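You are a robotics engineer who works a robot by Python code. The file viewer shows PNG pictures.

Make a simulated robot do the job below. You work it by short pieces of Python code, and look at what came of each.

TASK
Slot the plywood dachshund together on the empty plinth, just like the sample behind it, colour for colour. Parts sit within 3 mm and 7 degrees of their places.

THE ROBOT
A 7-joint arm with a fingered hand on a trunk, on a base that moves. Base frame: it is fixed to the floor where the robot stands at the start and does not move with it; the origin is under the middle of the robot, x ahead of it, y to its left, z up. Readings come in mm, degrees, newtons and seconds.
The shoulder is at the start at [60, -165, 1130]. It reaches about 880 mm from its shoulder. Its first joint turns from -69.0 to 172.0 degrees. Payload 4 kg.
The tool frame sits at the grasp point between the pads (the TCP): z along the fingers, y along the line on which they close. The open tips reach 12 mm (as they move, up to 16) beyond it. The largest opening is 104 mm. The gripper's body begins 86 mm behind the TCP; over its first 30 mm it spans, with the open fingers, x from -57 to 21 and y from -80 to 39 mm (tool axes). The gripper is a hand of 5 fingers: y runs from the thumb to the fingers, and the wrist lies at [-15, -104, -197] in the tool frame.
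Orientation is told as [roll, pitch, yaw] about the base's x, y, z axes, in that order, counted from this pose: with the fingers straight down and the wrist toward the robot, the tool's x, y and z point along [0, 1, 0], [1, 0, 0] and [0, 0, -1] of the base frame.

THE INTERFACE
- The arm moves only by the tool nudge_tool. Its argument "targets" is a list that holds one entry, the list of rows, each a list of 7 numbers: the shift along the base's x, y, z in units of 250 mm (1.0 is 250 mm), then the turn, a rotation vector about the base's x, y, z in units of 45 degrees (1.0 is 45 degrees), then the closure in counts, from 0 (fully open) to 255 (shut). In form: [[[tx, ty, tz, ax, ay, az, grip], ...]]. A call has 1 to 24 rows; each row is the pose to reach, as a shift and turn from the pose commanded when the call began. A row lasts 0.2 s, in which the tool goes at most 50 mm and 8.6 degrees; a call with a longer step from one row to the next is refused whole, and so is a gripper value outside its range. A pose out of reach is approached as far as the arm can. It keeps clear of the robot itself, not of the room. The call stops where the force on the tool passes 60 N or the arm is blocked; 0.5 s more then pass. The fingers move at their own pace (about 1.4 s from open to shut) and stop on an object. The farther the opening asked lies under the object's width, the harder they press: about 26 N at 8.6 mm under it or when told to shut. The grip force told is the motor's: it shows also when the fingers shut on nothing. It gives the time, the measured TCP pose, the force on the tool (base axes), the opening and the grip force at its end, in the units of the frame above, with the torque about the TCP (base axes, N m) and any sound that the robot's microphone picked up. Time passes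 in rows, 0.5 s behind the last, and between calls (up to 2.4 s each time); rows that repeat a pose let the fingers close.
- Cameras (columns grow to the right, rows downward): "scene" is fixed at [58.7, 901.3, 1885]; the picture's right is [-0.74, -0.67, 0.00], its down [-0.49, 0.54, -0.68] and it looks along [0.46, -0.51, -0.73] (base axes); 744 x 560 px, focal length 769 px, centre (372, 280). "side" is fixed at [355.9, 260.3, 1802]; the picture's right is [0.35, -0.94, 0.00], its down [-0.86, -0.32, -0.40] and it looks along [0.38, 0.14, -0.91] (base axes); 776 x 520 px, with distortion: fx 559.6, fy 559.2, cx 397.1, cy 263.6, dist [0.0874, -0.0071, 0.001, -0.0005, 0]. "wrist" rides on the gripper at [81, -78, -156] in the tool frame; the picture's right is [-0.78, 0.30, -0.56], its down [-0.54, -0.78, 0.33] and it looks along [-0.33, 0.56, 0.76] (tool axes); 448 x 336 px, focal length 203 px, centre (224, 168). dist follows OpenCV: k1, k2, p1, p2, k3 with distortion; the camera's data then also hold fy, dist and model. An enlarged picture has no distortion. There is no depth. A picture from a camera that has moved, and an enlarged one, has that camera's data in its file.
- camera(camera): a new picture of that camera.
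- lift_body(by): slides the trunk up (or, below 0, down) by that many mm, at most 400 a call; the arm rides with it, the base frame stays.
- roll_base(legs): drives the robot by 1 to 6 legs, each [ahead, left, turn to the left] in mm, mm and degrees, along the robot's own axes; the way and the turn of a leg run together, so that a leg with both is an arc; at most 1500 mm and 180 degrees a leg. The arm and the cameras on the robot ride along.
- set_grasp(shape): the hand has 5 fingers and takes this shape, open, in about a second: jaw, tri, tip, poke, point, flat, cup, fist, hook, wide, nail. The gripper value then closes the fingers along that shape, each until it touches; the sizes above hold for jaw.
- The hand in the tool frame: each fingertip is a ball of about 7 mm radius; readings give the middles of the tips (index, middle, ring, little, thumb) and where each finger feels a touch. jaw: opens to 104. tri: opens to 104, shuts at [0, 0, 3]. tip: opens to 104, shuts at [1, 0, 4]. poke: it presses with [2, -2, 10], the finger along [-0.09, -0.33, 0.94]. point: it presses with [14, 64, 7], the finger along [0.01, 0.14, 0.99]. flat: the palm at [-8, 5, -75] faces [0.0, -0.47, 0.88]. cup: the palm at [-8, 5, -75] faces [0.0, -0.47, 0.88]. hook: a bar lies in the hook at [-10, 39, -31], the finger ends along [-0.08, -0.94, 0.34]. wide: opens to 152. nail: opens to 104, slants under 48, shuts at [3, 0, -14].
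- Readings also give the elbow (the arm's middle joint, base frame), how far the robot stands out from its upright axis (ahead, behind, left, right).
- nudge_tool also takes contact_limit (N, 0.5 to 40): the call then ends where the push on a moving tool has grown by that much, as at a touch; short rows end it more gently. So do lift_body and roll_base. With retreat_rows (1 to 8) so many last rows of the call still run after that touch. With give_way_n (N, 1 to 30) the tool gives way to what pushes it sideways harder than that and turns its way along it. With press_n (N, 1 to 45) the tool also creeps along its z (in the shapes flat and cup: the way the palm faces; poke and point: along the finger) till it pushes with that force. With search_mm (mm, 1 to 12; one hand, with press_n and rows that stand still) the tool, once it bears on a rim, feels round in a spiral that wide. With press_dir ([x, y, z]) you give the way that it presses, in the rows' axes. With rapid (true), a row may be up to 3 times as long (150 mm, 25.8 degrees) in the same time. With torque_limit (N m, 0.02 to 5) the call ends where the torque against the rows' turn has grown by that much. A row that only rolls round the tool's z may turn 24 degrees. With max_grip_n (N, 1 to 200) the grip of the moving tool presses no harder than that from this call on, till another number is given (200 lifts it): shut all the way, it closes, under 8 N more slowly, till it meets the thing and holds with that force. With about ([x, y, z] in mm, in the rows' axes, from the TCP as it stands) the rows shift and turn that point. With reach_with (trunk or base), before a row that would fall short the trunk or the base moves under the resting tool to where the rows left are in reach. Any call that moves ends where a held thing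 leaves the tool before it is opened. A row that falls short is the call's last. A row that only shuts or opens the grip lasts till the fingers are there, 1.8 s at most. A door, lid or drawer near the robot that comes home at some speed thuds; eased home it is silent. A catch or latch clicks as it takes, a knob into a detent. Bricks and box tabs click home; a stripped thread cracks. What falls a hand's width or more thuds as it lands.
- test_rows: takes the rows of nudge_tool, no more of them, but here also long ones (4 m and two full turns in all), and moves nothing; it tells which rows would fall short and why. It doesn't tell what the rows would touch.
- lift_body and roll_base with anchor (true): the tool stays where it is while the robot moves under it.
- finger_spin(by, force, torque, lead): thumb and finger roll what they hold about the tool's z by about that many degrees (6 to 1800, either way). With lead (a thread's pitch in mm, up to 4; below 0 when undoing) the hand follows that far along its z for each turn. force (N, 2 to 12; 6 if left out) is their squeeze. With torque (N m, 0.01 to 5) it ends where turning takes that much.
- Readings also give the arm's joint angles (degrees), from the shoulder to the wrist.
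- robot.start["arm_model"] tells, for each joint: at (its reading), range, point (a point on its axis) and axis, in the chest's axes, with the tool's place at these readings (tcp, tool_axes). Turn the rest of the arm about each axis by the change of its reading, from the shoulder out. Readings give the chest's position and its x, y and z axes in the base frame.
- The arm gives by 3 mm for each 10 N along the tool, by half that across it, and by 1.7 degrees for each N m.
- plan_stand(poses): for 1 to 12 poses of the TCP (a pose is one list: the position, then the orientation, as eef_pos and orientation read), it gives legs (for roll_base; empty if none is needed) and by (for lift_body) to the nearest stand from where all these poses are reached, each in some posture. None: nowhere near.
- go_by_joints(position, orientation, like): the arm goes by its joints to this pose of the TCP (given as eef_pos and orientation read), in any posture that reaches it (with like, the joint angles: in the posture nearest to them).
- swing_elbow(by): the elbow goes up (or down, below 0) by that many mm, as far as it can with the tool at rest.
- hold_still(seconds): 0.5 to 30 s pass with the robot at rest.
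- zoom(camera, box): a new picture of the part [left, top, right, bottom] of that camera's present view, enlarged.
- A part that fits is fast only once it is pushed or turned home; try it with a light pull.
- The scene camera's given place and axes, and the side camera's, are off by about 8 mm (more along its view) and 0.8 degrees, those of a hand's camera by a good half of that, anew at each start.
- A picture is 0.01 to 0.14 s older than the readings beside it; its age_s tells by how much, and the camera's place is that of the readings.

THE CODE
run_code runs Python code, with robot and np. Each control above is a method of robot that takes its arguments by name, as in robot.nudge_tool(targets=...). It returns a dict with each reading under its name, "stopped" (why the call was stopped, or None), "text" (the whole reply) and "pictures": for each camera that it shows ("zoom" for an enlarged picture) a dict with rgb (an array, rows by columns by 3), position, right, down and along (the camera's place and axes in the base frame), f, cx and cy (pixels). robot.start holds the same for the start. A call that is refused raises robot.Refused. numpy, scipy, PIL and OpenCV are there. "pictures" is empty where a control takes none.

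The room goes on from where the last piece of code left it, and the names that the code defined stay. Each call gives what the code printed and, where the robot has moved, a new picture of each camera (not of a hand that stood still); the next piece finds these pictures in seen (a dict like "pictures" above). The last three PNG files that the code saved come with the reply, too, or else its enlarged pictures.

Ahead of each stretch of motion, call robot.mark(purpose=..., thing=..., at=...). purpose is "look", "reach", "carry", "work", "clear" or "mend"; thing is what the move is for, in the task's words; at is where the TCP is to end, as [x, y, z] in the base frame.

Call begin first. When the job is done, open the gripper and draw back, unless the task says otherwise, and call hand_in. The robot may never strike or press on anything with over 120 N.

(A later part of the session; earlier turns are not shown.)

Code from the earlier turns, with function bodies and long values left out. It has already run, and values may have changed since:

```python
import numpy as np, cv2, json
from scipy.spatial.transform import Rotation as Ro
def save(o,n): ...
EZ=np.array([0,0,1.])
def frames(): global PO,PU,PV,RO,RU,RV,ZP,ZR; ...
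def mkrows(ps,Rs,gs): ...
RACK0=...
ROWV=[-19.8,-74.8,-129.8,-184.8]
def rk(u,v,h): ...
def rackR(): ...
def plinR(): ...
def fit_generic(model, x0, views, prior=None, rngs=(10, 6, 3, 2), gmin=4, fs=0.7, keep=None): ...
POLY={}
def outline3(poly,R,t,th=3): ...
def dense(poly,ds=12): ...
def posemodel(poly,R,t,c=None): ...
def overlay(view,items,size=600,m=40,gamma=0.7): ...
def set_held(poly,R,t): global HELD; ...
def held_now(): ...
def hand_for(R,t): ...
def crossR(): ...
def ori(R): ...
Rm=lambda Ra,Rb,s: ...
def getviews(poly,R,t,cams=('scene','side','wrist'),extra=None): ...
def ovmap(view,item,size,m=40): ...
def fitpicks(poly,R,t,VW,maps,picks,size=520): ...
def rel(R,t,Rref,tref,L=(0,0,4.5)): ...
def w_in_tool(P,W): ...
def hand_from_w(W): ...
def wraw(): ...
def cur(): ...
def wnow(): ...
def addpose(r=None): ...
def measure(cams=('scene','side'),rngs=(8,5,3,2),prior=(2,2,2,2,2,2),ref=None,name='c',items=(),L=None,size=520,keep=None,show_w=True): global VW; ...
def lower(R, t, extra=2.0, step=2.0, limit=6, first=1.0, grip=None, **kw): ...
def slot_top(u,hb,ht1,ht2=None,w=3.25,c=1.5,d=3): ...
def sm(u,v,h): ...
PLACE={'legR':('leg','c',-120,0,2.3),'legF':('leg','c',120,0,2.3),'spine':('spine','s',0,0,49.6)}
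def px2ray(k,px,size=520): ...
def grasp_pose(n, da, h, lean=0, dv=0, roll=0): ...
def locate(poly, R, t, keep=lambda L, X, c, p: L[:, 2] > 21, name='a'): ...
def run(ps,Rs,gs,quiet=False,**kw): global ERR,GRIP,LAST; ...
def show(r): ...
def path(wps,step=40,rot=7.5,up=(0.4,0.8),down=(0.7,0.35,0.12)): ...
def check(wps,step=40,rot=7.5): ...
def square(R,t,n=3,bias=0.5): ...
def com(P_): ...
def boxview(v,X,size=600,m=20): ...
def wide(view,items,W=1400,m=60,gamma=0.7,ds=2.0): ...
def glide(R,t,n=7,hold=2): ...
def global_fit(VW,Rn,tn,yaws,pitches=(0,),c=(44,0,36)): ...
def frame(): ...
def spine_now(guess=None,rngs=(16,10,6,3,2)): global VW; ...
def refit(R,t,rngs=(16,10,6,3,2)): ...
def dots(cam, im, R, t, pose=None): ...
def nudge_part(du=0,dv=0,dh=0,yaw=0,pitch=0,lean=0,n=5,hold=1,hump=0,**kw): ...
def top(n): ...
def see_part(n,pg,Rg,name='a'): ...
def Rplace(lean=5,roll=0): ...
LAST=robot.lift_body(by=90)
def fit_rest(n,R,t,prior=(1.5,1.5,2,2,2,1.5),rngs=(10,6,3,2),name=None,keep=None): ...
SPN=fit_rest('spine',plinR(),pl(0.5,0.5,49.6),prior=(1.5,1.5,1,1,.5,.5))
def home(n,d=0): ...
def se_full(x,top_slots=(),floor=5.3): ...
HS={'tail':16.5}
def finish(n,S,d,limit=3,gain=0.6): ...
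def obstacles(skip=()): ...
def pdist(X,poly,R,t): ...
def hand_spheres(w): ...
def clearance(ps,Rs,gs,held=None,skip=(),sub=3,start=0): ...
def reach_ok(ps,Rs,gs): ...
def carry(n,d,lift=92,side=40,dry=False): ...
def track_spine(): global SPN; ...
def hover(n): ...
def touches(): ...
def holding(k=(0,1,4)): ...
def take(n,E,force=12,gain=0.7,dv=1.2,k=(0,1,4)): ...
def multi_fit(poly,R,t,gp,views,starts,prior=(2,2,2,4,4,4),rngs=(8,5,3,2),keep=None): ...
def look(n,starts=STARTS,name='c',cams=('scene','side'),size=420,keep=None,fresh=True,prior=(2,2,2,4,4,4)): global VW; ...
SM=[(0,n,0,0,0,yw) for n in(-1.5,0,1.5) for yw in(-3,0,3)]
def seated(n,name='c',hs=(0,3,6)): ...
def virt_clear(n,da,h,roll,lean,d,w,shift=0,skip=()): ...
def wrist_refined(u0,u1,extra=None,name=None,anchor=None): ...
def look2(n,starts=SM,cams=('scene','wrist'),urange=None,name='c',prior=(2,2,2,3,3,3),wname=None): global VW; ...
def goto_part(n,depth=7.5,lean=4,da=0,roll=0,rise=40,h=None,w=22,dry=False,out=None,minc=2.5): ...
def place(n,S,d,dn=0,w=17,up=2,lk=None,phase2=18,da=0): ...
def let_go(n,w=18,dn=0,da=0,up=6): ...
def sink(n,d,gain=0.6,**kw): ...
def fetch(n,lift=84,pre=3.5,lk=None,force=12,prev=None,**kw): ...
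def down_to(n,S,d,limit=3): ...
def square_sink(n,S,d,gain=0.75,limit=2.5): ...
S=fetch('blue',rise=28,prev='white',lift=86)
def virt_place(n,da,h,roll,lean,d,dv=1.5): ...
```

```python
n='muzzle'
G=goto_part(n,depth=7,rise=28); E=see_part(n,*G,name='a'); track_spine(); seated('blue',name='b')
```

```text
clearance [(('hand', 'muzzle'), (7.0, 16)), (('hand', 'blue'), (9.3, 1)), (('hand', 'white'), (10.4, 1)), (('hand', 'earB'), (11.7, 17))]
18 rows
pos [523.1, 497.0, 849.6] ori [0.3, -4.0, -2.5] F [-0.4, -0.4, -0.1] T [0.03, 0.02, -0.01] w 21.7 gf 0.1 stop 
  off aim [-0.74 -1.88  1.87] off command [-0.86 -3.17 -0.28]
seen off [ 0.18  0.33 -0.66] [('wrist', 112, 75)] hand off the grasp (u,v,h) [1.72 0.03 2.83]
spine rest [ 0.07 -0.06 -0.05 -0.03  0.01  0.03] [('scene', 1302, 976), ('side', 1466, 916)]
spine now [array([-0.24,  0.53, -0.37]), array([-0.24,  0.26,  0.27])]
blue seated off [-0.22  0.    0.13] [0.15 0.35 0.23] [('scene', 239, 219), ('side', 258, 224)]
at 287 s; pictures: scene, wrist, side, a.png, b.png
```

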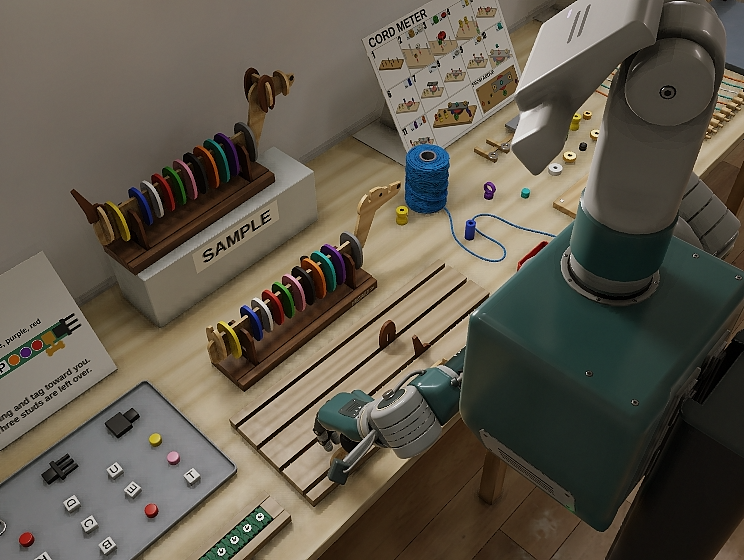

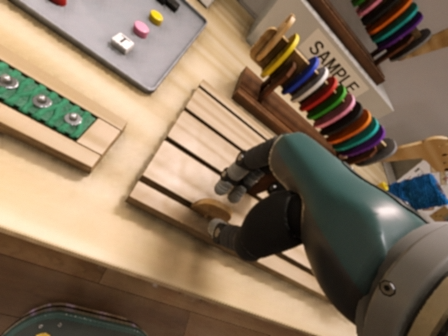

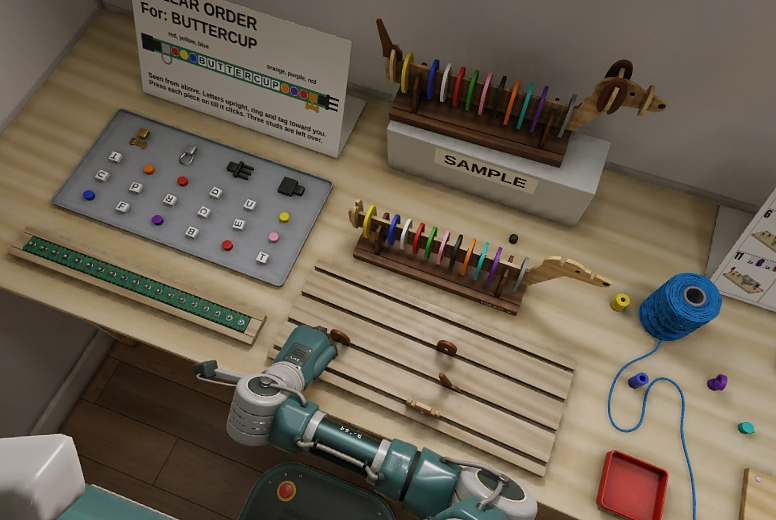

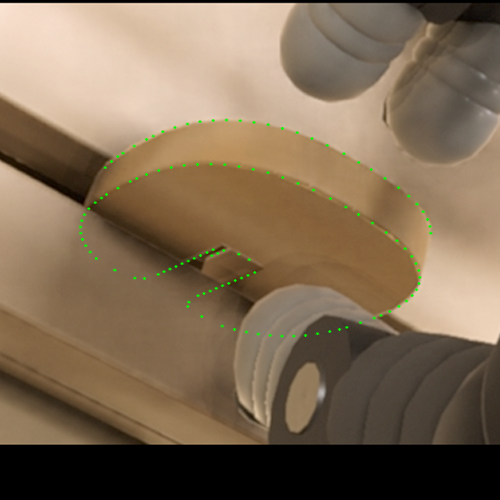

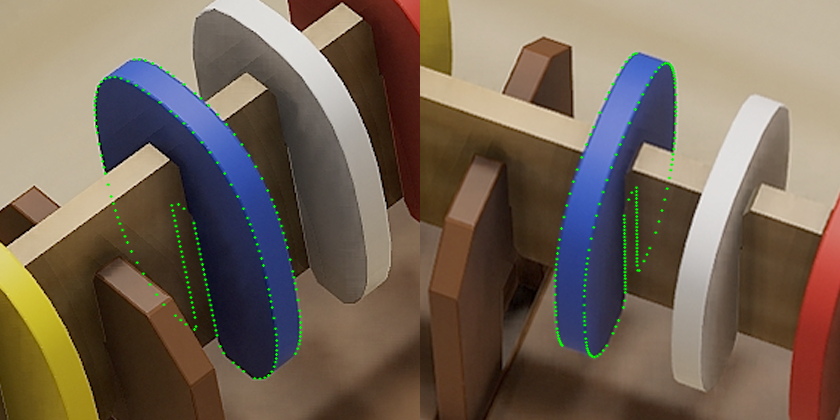

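```python
P_=POLY['spine']; HD=P_[(P_[:,0]>160)&(P_[:,1]>85)]
vs=getviews(HD,*SPN,('scene','side'))
md=posemodel(P_,*SPN,c=(220,0,120))
x,info,sd=fit_generic(md,np.zeros(6),vs,prior=np.array([1.5,1.5,1.5,.3,.3,.3]),rngs=(8,5,3,2),keep=lambda L,X,c,p:(L[:,0]>160)&(L[:,2]>85),gmin=3)
print(x,info,sd); _,Rf,tf=md(x)
def ovl(v,items,X,size=700):
    o,mp=boxview(v,X,size)
    for poly,R,t in items:
        pos=v[2][0] if v[1]=='wrist' else None
        try: o=None
        except: pass
    return o
```

```text
[ 0.81  0.73 -0.84 -0.48  0.04 -0.09] [('scene', 383, 354), ('side', 386, 349)] [0.08 0.1  0.17 0.11 0.13 0.09]
at 287 s; pictures: 950_zoom.png, 951_zoom.png
```

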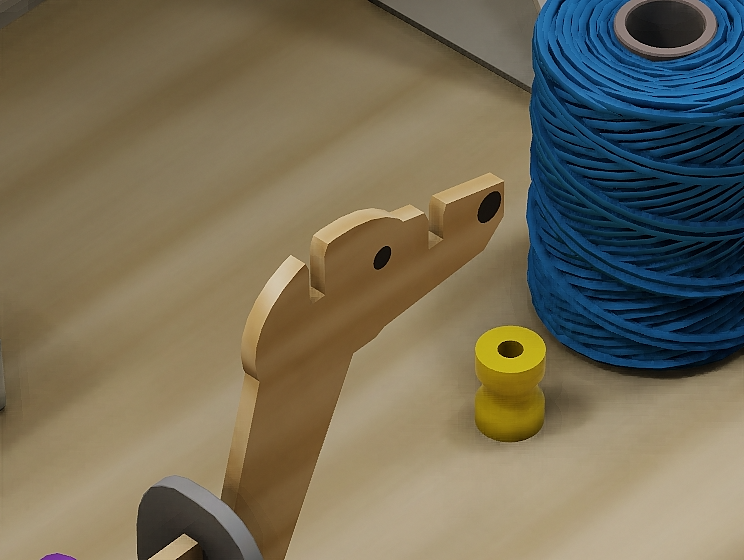

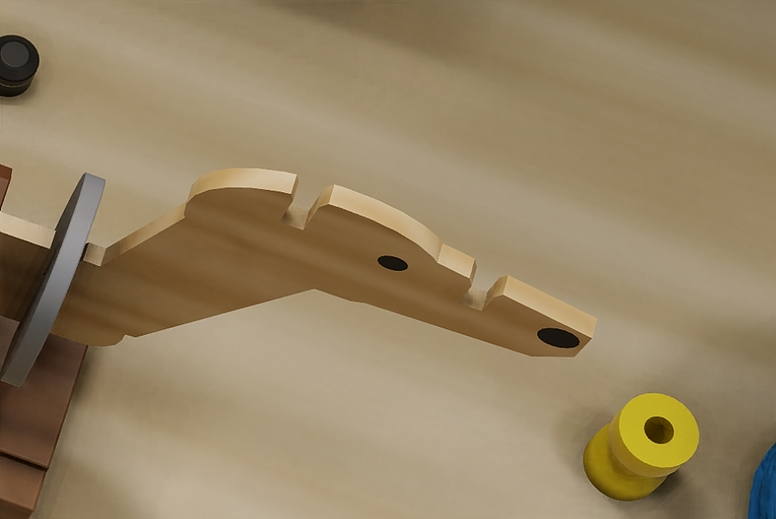

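```python
SPN_BODY=SPN
def track_head(name=None,umin=160):
    global SPN
    P_=POLY['spine']; HD=P_[(P_[:,0]>umin)&(P_[:,1]>85)]
    vs=getviews(HD,*SPN,('scene','side')); md=posemodel(P_,*SPN,c=(220,0,120))
    x,info,sd=fit_generic(md,np.zeros(6),vs,prior=np.array([1.5,1.5,1.5,.3,.3,.3]),rngs=(8,5,3,2),keep=lambda L,X,c,p:(L[:,0]>umin)&(L[:,2]>85),gmin=3)
    print('head',x,info); SPN=md(x)[1:]
    if name: save(np.hstack([overlay(v,[(HD,*SPN),(P_,*SPN)],650) for v in vs]),name)
track_head('b')
take('muzzle',E,gain=0.85)
n='muzzle'; R,t=held_now(); gp=HELD['R'].T@(np.array([0,0,3.])-HELD['t']); gp[1]=0
set_held(POLY[n],*posemodel(POLY[n],R,t,c=gp)([0,0,0,0,0,3.5])[1:])
carry(n,45,lift=84,dry=True)
```

```text
head [ 0.81  0.73 -0.85 -0.48  0.04 -0.09] [('scene', 383, 354), ('side', 387, 352)]
pos [524.8, 498.8, 846.8] ori [0.3, -4.0, -2.4] F [-0.5, 0.4, 0.5] T [0.01, -0.01, 0.01] w 3.5 gf 12.3 stop 
    ['touch: [[9.3, 2.0, 2.1], [-8.7, 1.6, 3.0], -, -, [0.7, -4.0, 2.9]]']
  off aim [ 0.86 -0.8   0.17] off command [ 0.   -3.97 -0.11]
[[8.1, 6.6, 3.7], [-9.7, 6.9, 4.3], [-25.4, -7.6, -56.9], [-35.8, -7.9, -62.6], [0.1, -9.0, 2.3]] grip point on part [ 1.    0.91 45.31]
clearance [(('part', 'spine'), (7.5, 18)), (('hand', 'earB'), (30.9, 2)), (('hand', 'spine'), (33.2, 18)), (('part', 'earB'), (35.9, 3))]
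19 rows
at 288 s; pictures: scene, wrist, side, b.png
```

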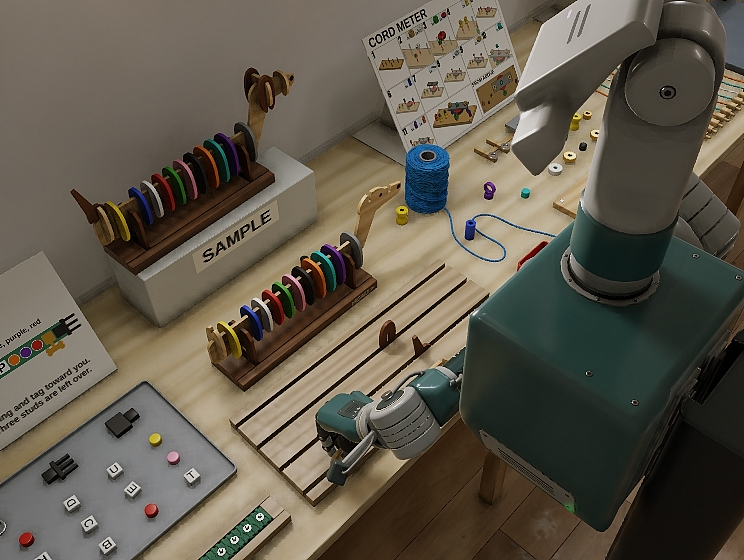

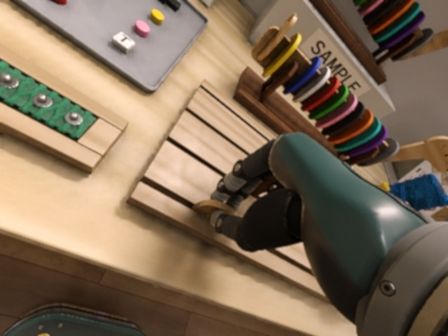

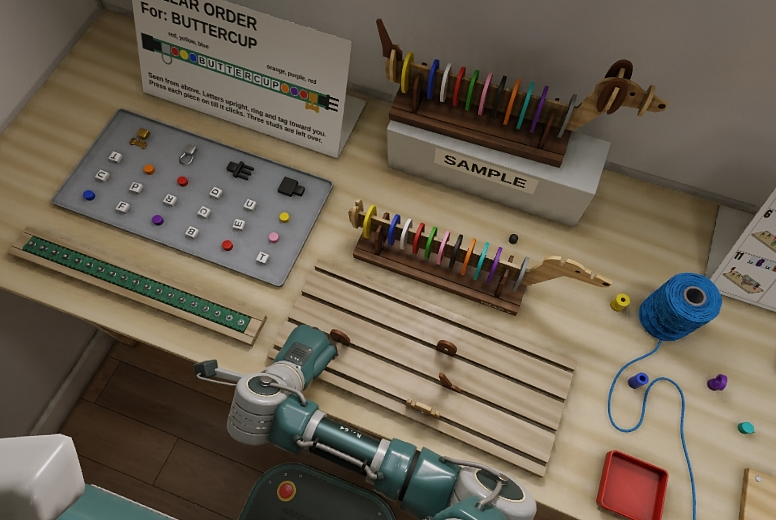

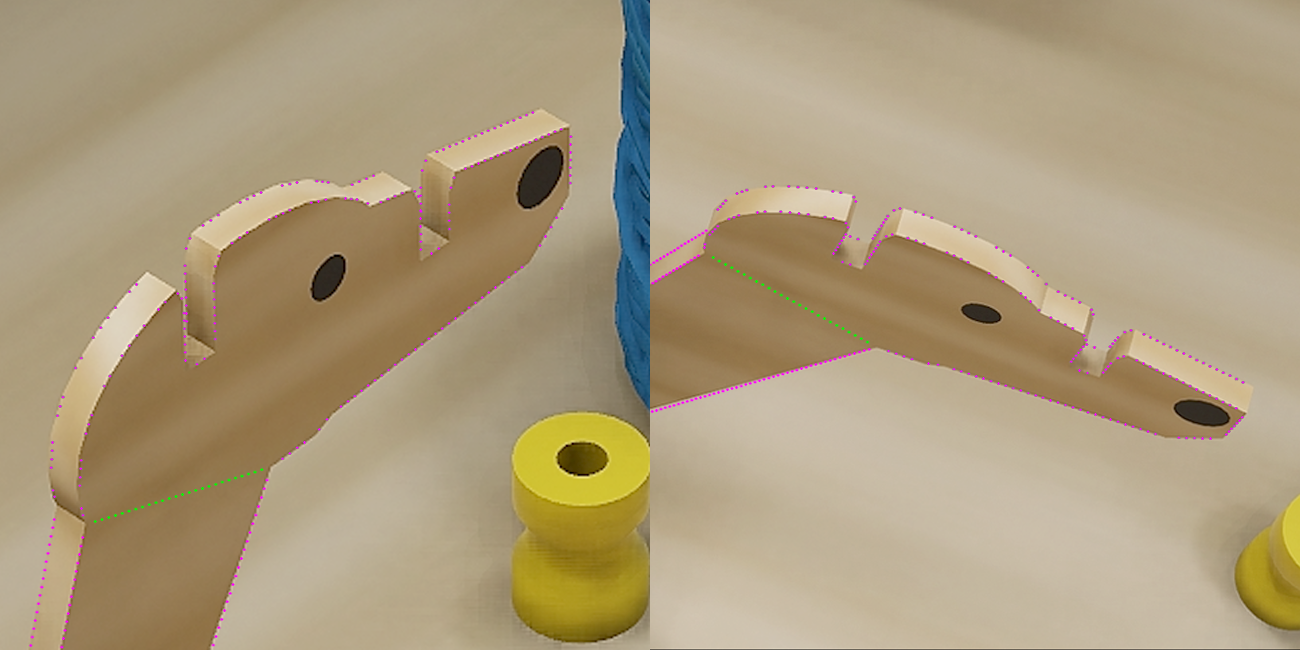

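```python
carry(n,45,lift=84); print(holding(), LAST['joint angles'] if 'joint angles' in LAST else [l for l in LAST['text'].split('\n') if 'joint ang' in l])
S=look(n,size=520)
```

```text
clearance [(('part', 'spine'), (7.5, 18)), (('hand', 'earB'), (30.9, 2)), (('hand', 'spine'), (33.2, 18)), (('part', 'earB'), (35.9, 3))]
19 rows
pos [783.4, 99.5, 1025.5] ori [0.2, -4.0, 85.4] F [-0.3, -0.7, 0.7] T [0.03, 0.01, -0.01] w 3.0 gf 12.4 stop 
    ['touch: [[7.6, 1.2, 3.8], [-8.9, 2.4, 2.4], -, -, [0.3, -3.5, 2.3]]']
  off aim [-0.94  1.58 -1.27] off command [-0.94 -2.39 -1.38]
[[8.0, 6.9, 3.7], [-8.2, 7.4, 4.2], [-25.0, -4.6, -65.4], [-37.4, -6.5, -69.7], [0.0, -9.4, 2.1]]
True [70.3, 43.3, -68.0, 36.0, 115.8, -88.3, -98.2]
fit [('scene', 174, 138), ('side', 155, 127)] (0, 0, 0, 3, 0, -6)
mouth [-0.53  0.39 44.18] rot [-0.88  2.23 -4.6 ] slot top [ 0.36  0.7  44.16]
at 293 s; pictures: scene, wrist, side, c.png
```

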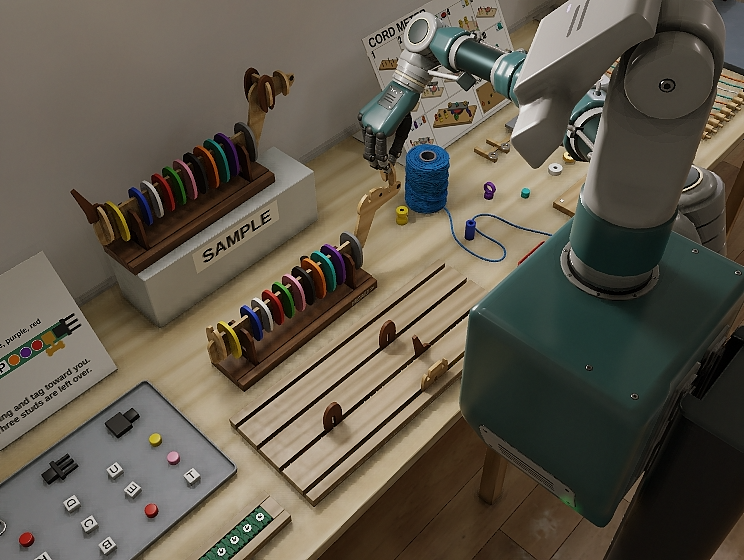

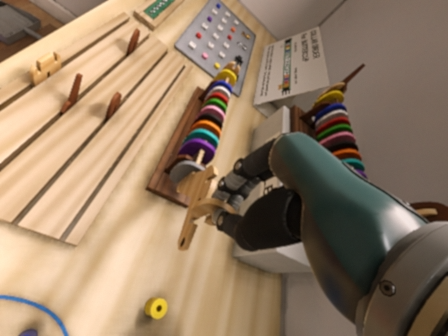

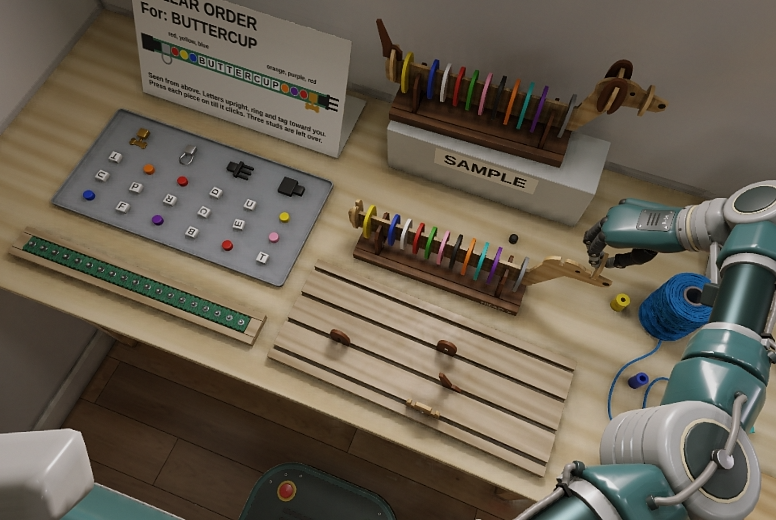

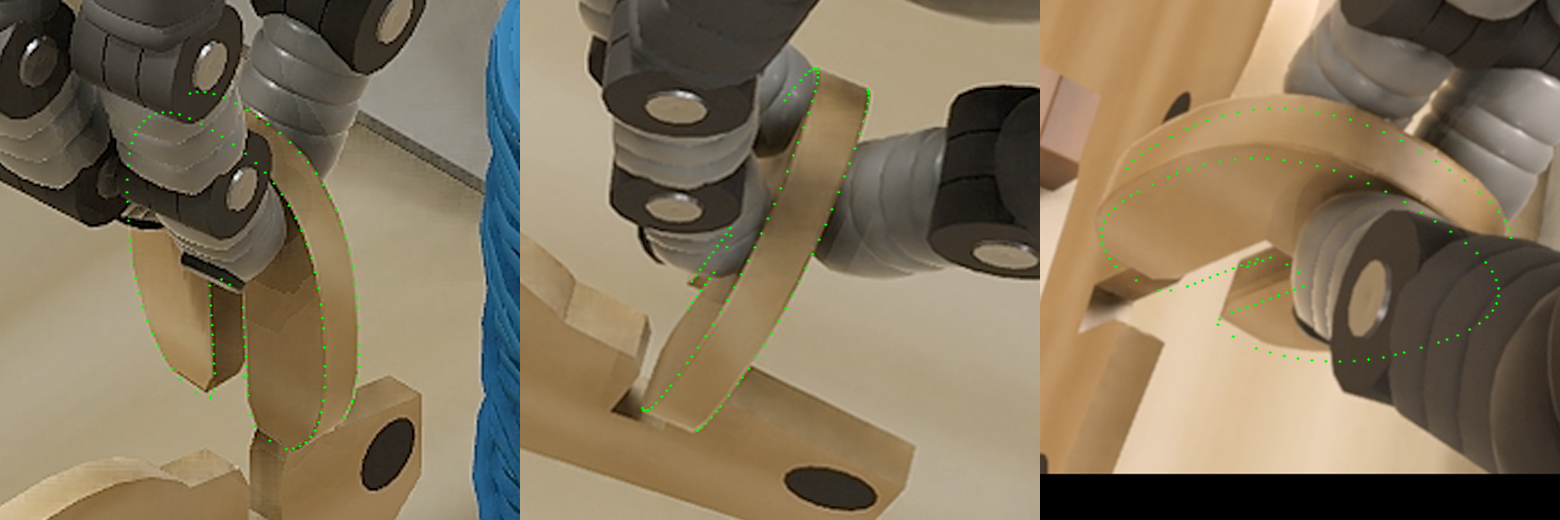

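```python
sink(n,19.5); assert not LAST['stopped']
S=look(n,starts=SM,prior=(2,2,2,2,2,2),size=520)
```

```text
shift [-0.77 -0.67 -0.  ]
pos [783.5, 98.7, 999.6] ori [-1.9, -4.8, 89.9] F [-0.7, 0.7, 0.1] T [-0.01, 0.02, -0.01] w 3.3 gf 12.1 stop 
    ['touch: [[8.7, 2.6, 3.3], [-8.0, 1.9, 3.1], -, -, [-0.1, -4.5, 3.2]]']
  off aim [0.95 0.5  0.07] off command [ 0.01 -1.89 -1.31]
fit [('scene', 172, 130), ('side', 167, 124)] (0, -1.5, 0, 0, 0, 3)
mouth [-0.78  0.49 18.56] rot [0.13 0.97 0.6 ] slot top [-0.4   0.45 18.56]
at 295 s; pictures: scene, wrist, side, c.png
```

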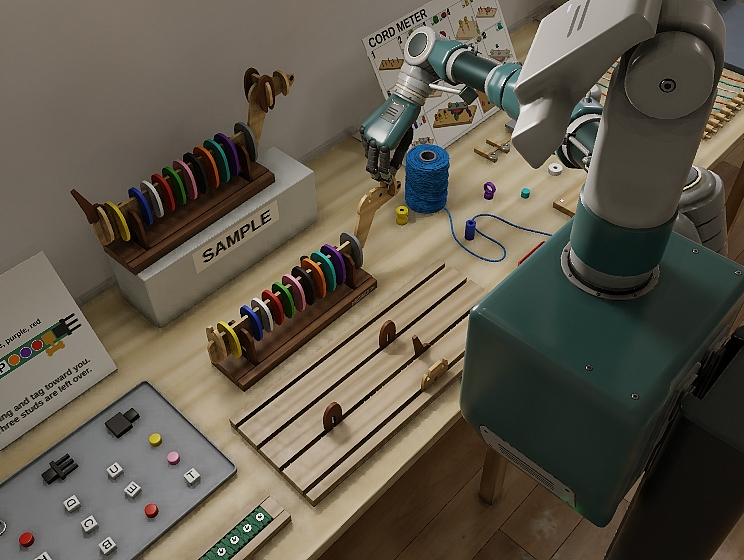

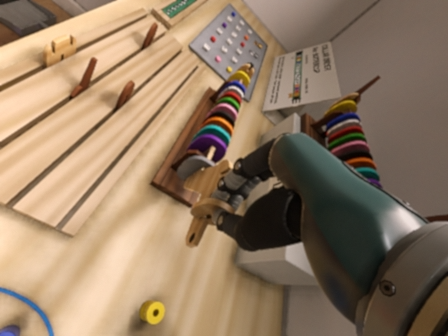

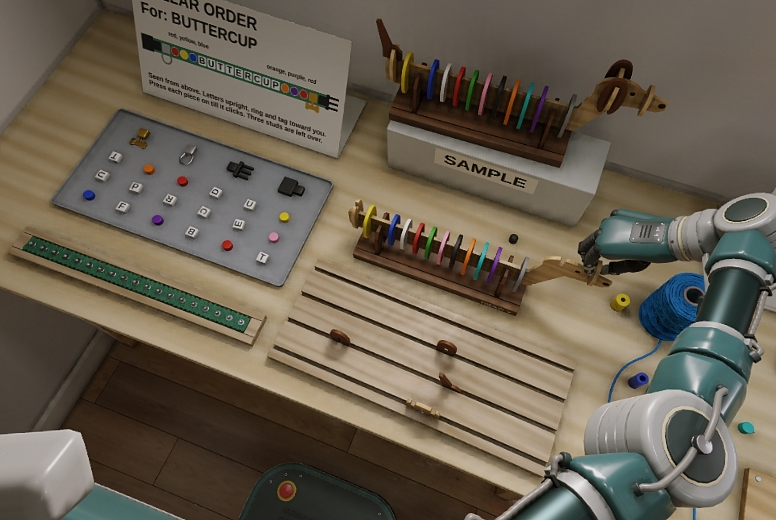

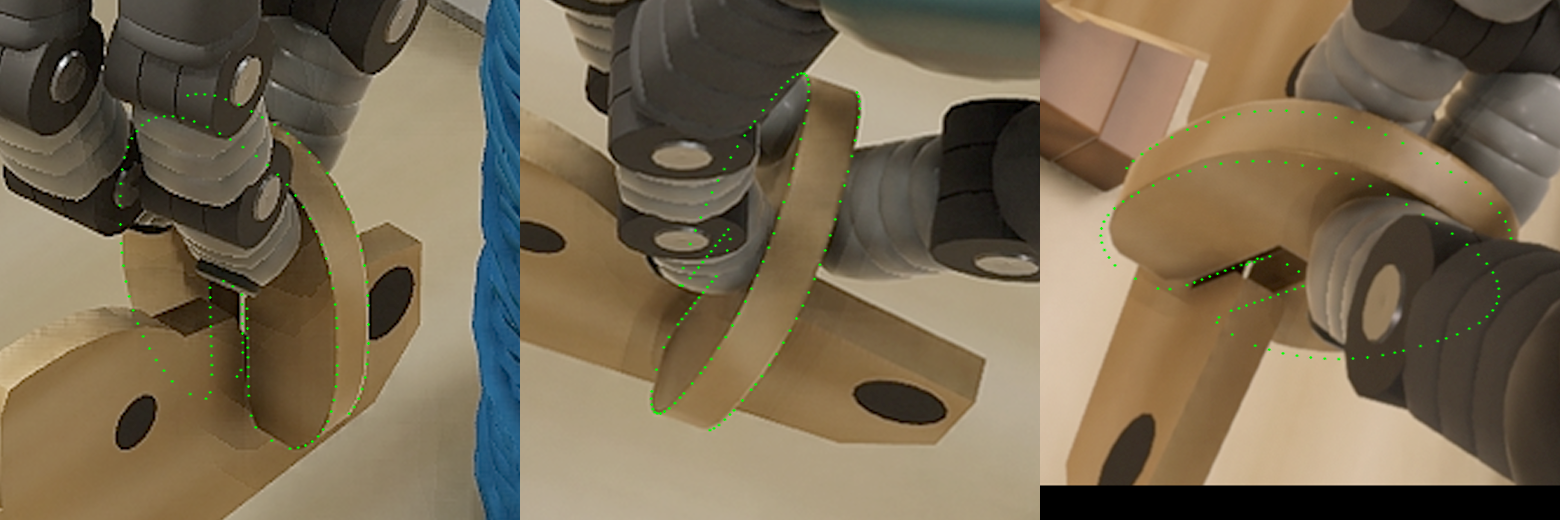

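```python
finish(n,S,7.5); assert not LAST['stopped'] and LAST['force'][2]<2.5
let_go(n,w=18,dn=-1,up=7)
goto_part('bar',depth=7,rise=30,dry=True)
```

```text
shift 0 down 11.059999999999999
pos [780.6, 98.5, 990.3] ori [-1.8, -4.9, 90.0] F [0.1, 0.0, -0.5] T [0.0, -0.03, 0.04] w 3.3 gf 12.1 stop 
    ['touch: [[9.4, 2.1, 2.9], [-7.7, 2.4, 3.0], -, -, [0.2, -3.7, 2.9]]']
  off aim [-1.58  0.63  0.5 ] off command [-1.57 -1.26 -0.8 ]
pos [782.2, 97.7, 996.1] ori [-1.8, -4.9, 90.1] F [-0.6, -0.4, -0.2] T [0.03, -0.02, 0.0] w 18.2 gf 0.1 stop 
  off aim [ 1.48 -0.26 -0.48] off command [-0.09 -1.52 -1.28]
[[9.0, 15.1, 4.2], [-8.6, 15.8, 4.1], [-24.9, -6.9, -56.3], [-36.7, -8.2, -62.8], [0.0, -17.1, 2.6]]
clearance [(('hand', 'tail'), (5.2, 17)), (('hand', 'bar'), (7.0, 16)), (('hand', 'muzzle'), (14.7, 1)), (('hand', 'spine'), (15.9, 1))]
18 rows
at 300 s; pictures: scene, wrist, side
```

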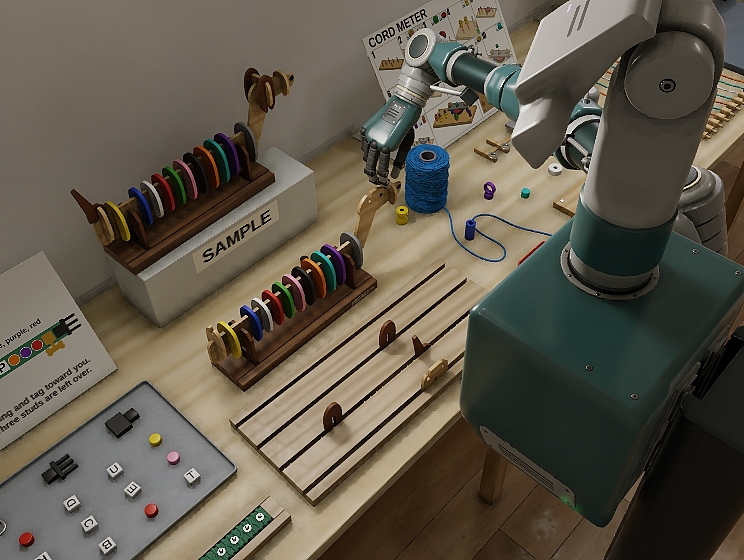

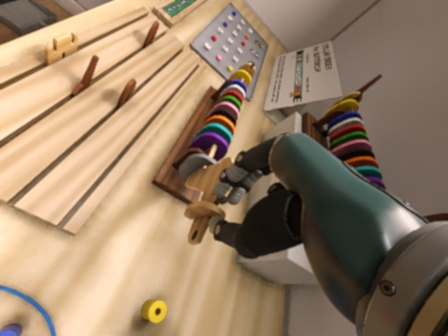

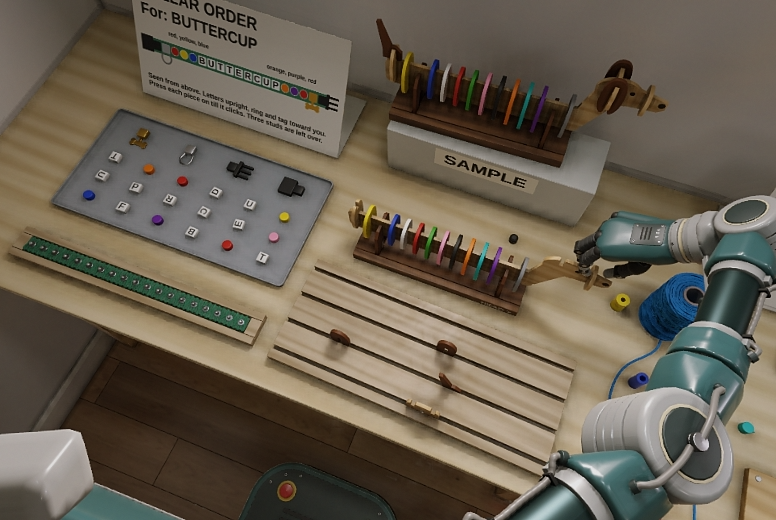

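```python
n='bar'
G=goto_part(n,depth=7,rise=30,w=21); E=see_part(n,*G,name='a'); track_head(); seated('muzzle',name='b')
```

```text
clearance [(('hand', 'tail'), (5.6, 17)), (('hand', 'bar'), (6.4, 16)), (('hand', 'muzzle'), (14.7, 1)), (('hand', 'spine'), (16.0, 1))]
18 rows
pos [514.4, 282.8, 855.4] ori [0.0, -3.9, -2.4] F [-0.7, 0.5, 0.7] T [-0.05, -0.02, 0.0] w 20.8 gf 0.0 stop 
  off aim [0.49 0.21 0.29] off command [ 0.4  -1.31 -0.99]
seen off [-0.47  0.94  1.01] [('wrist', 213, 112)] hand off the grasp (u,v,h) [ 0.25  0.54 -0.43]
head [-0.2  -0.67 -0.03 -0.05  0.03 -0.1 ] [('scene', 355, 319), ('side', 357, 321)]
muzzle seated off [ 0.09 -0.37 -0.53] [-0.11 -0.72 -0.14] [('scene', 174, 128), ('side', 168, 155)]
at 304 s; pictures: scene, wrist, side, a.png, b.png
```

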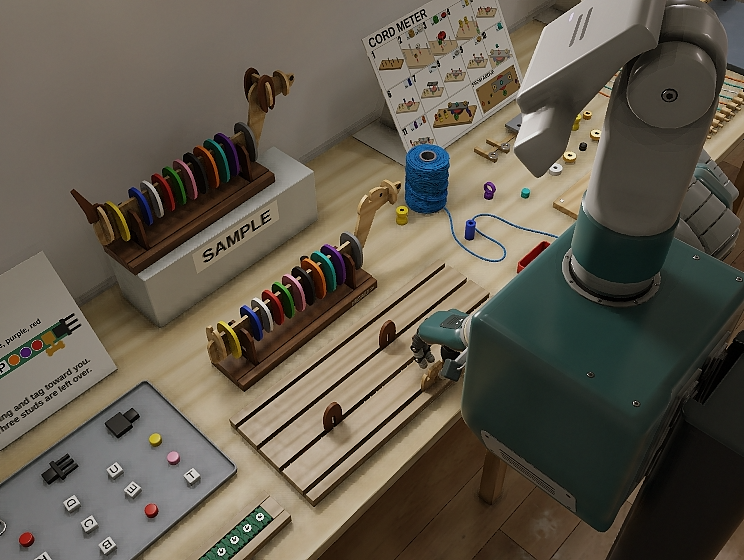

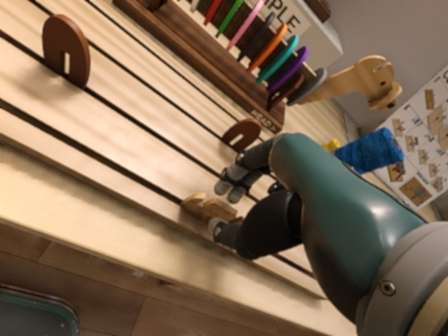

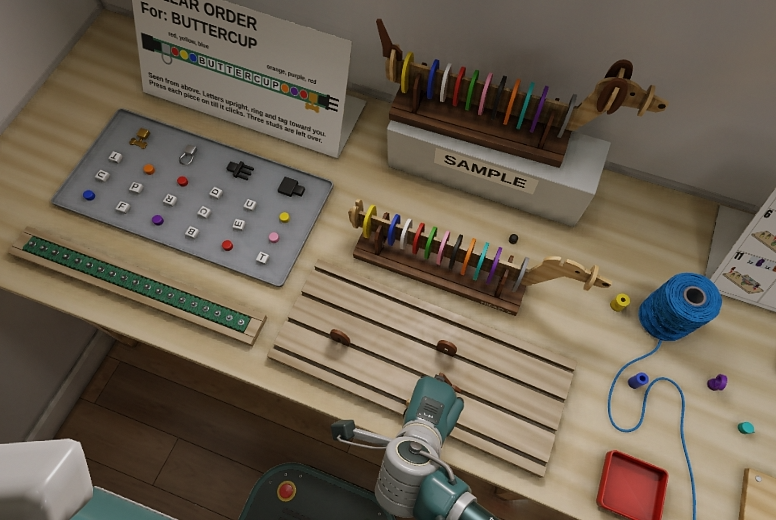

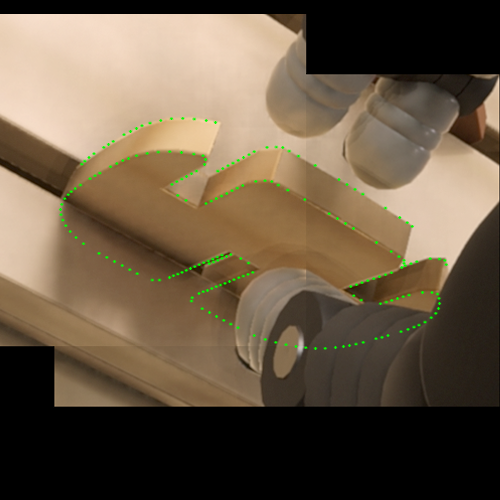

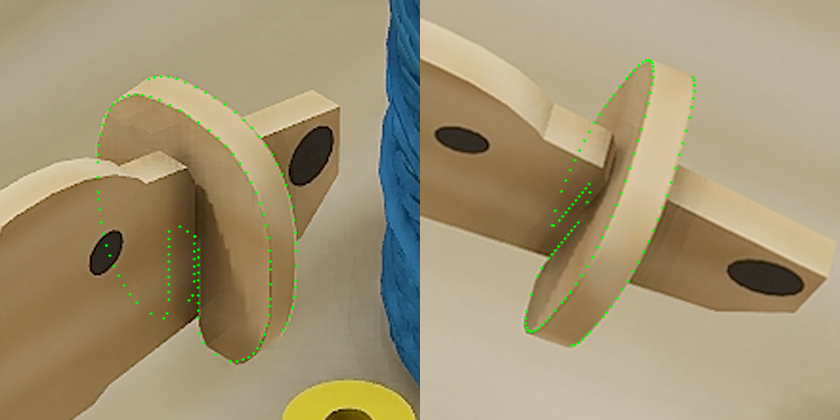

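```python
take(n,E)
R,t=held_now(); gp=HELD['R'].T@(np.array([0,0,3.])-HELD['t']); gp[1]=0
set_held(POLY[n],*posemodel(POLY[n],R,t,c=gp)([0,0,0,0,0,4.5])[1:])
carry(n,52,lift=92,side=50); print(holding())
S=look(n,size=520)
```

```text
pos [514.2, 282.8, 855.6] ori [0.0, -3.9, -2.4] F [0.25, -0.14, 0.16] T [0.01, -0.01, 0.0] w 0.8 gf 12.1 stop 
    ['touch: [[8.8, 1.4, 3.5], [-9.4, 2.2, 3.9], -, -, [0.1, -3.9, 3.1]]']
  off aim [-0.1   0.06  0.26] off command [ 0.3  -1.24 -0.73]
[[9.2, 6.8, 4.4], [-8.8, 7.0, 4.6], [-24.8, -6.8, -57.1], [-37.1, -8.6, -63.3], [-0.9, -10.0, 2.5]] grip point on part [ 0.16  0.43 52.24]
clearance [(('part', 'spine'), (7.7, 17)), (('hand', 'tail'), (32.5, 2)), (('part', 'tail'), (37.9, 3)), (('hand', 'spine'), (44.6, 17))]
18 rows
pos [781.4, 150.4, 1046.4] ori [0.3, -3.9, 84.2] F [0.5, -0.5, 0.1] T [-0.01, 0.0, -0.01] w 0.0 gf 12.0 stop 
    ['touch: [[8.4, 2.0, 3.8], [-9.9, 1.1, 3.9], -, -, [-1.4, -4.4, 3.0]]']
  off aim [-2.16  1.02 -0.03] off command [-1.86 -0.22 -0.76]
[[9.2, 6.8, 4.4], [-10.1, 5.0, 4.4], [-25.3, -4.4, -64.7], [-37.5, -6.2, -70.3], [-0.7, -9.1, 3.5]]
True
fit [('scene', 288, 200), ('side', 186, 162)] (0, 0, 0, 0, 0, 0)
mouth [-1.93 -1.87 50.35] rot [-0.42  1.13 -6.35] slot top [-1.4  -1.7  50.35]
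at 310 s; pictures: scene, wrist, side, c.png
```

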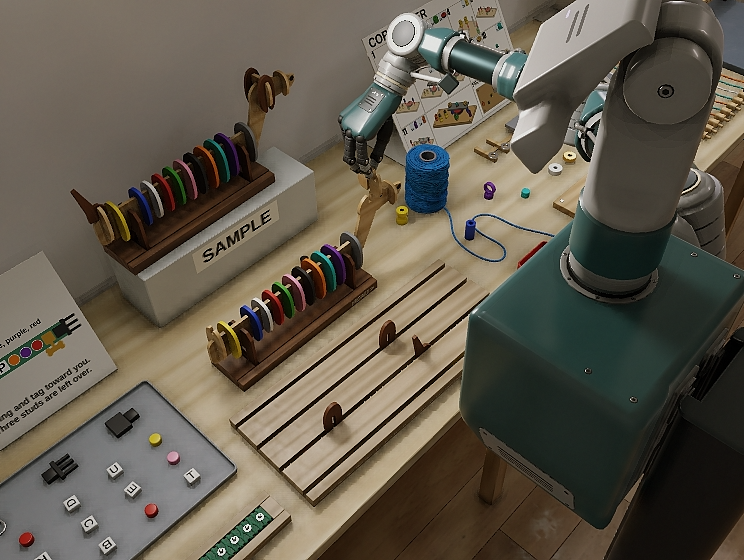

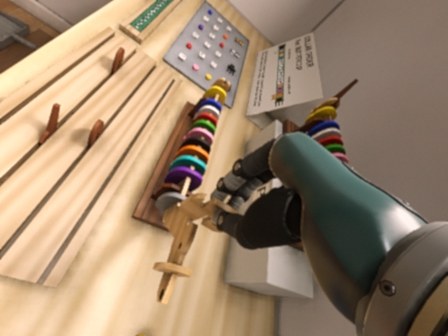

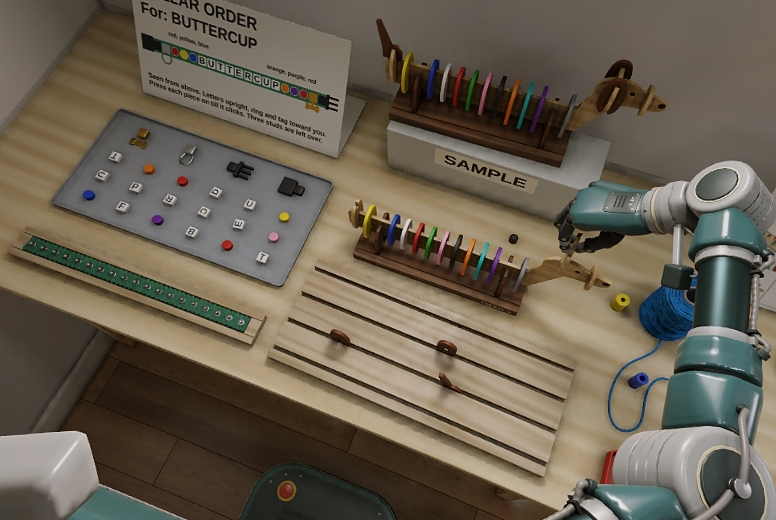

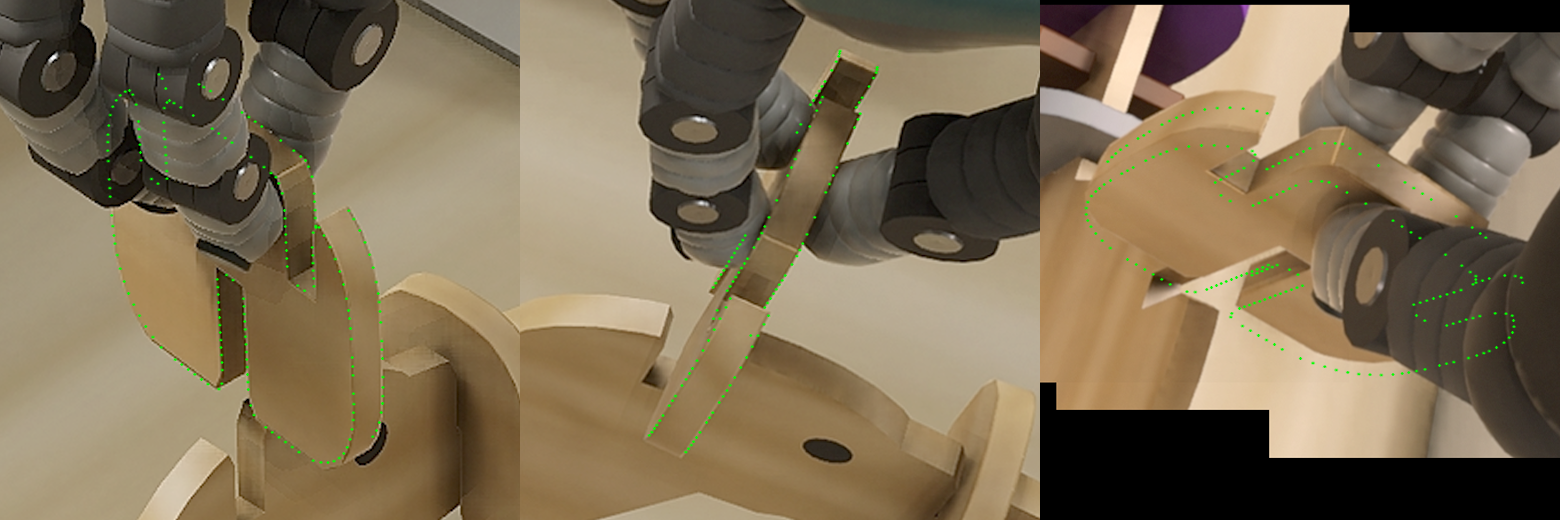

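```python
sink(n,22.5,gain=0.7); assert not LAST['stopped']
S=look(n,starts=SM,prior=(2,2,2,2,2,2),size=520)
```

```text
shift [0.37 0.96 0.  ]
pos [784.1, 148.1, 1017.8] ori [-0.7, -4.5, 90.8] F [-0.1, -0.4, -0.1] T [0.03, -0.04, 0.01] w 0.0 gf 11.7 stop 
    ['touch: [[8.6, 2.3, 4.5], [-9.9, 1.0, 3.8], -, -, [-1.5, -3.5, 2.9]]']
  off aim [ 2.33 -1.64 -0.49] off command [ 0.47 -1.86 -1.25]
fit [('scene', 307, 210), ('side', 290, 209)] (0, 0, 0, 0, 0, 0)
mouth [ 0.89 -1.49 22.91] rot [0.28 1.1  1.06] slot top [ 1.39 -1.61 22.9 ]
at 313 s; pictures: scene, wrist, side, c.png
```

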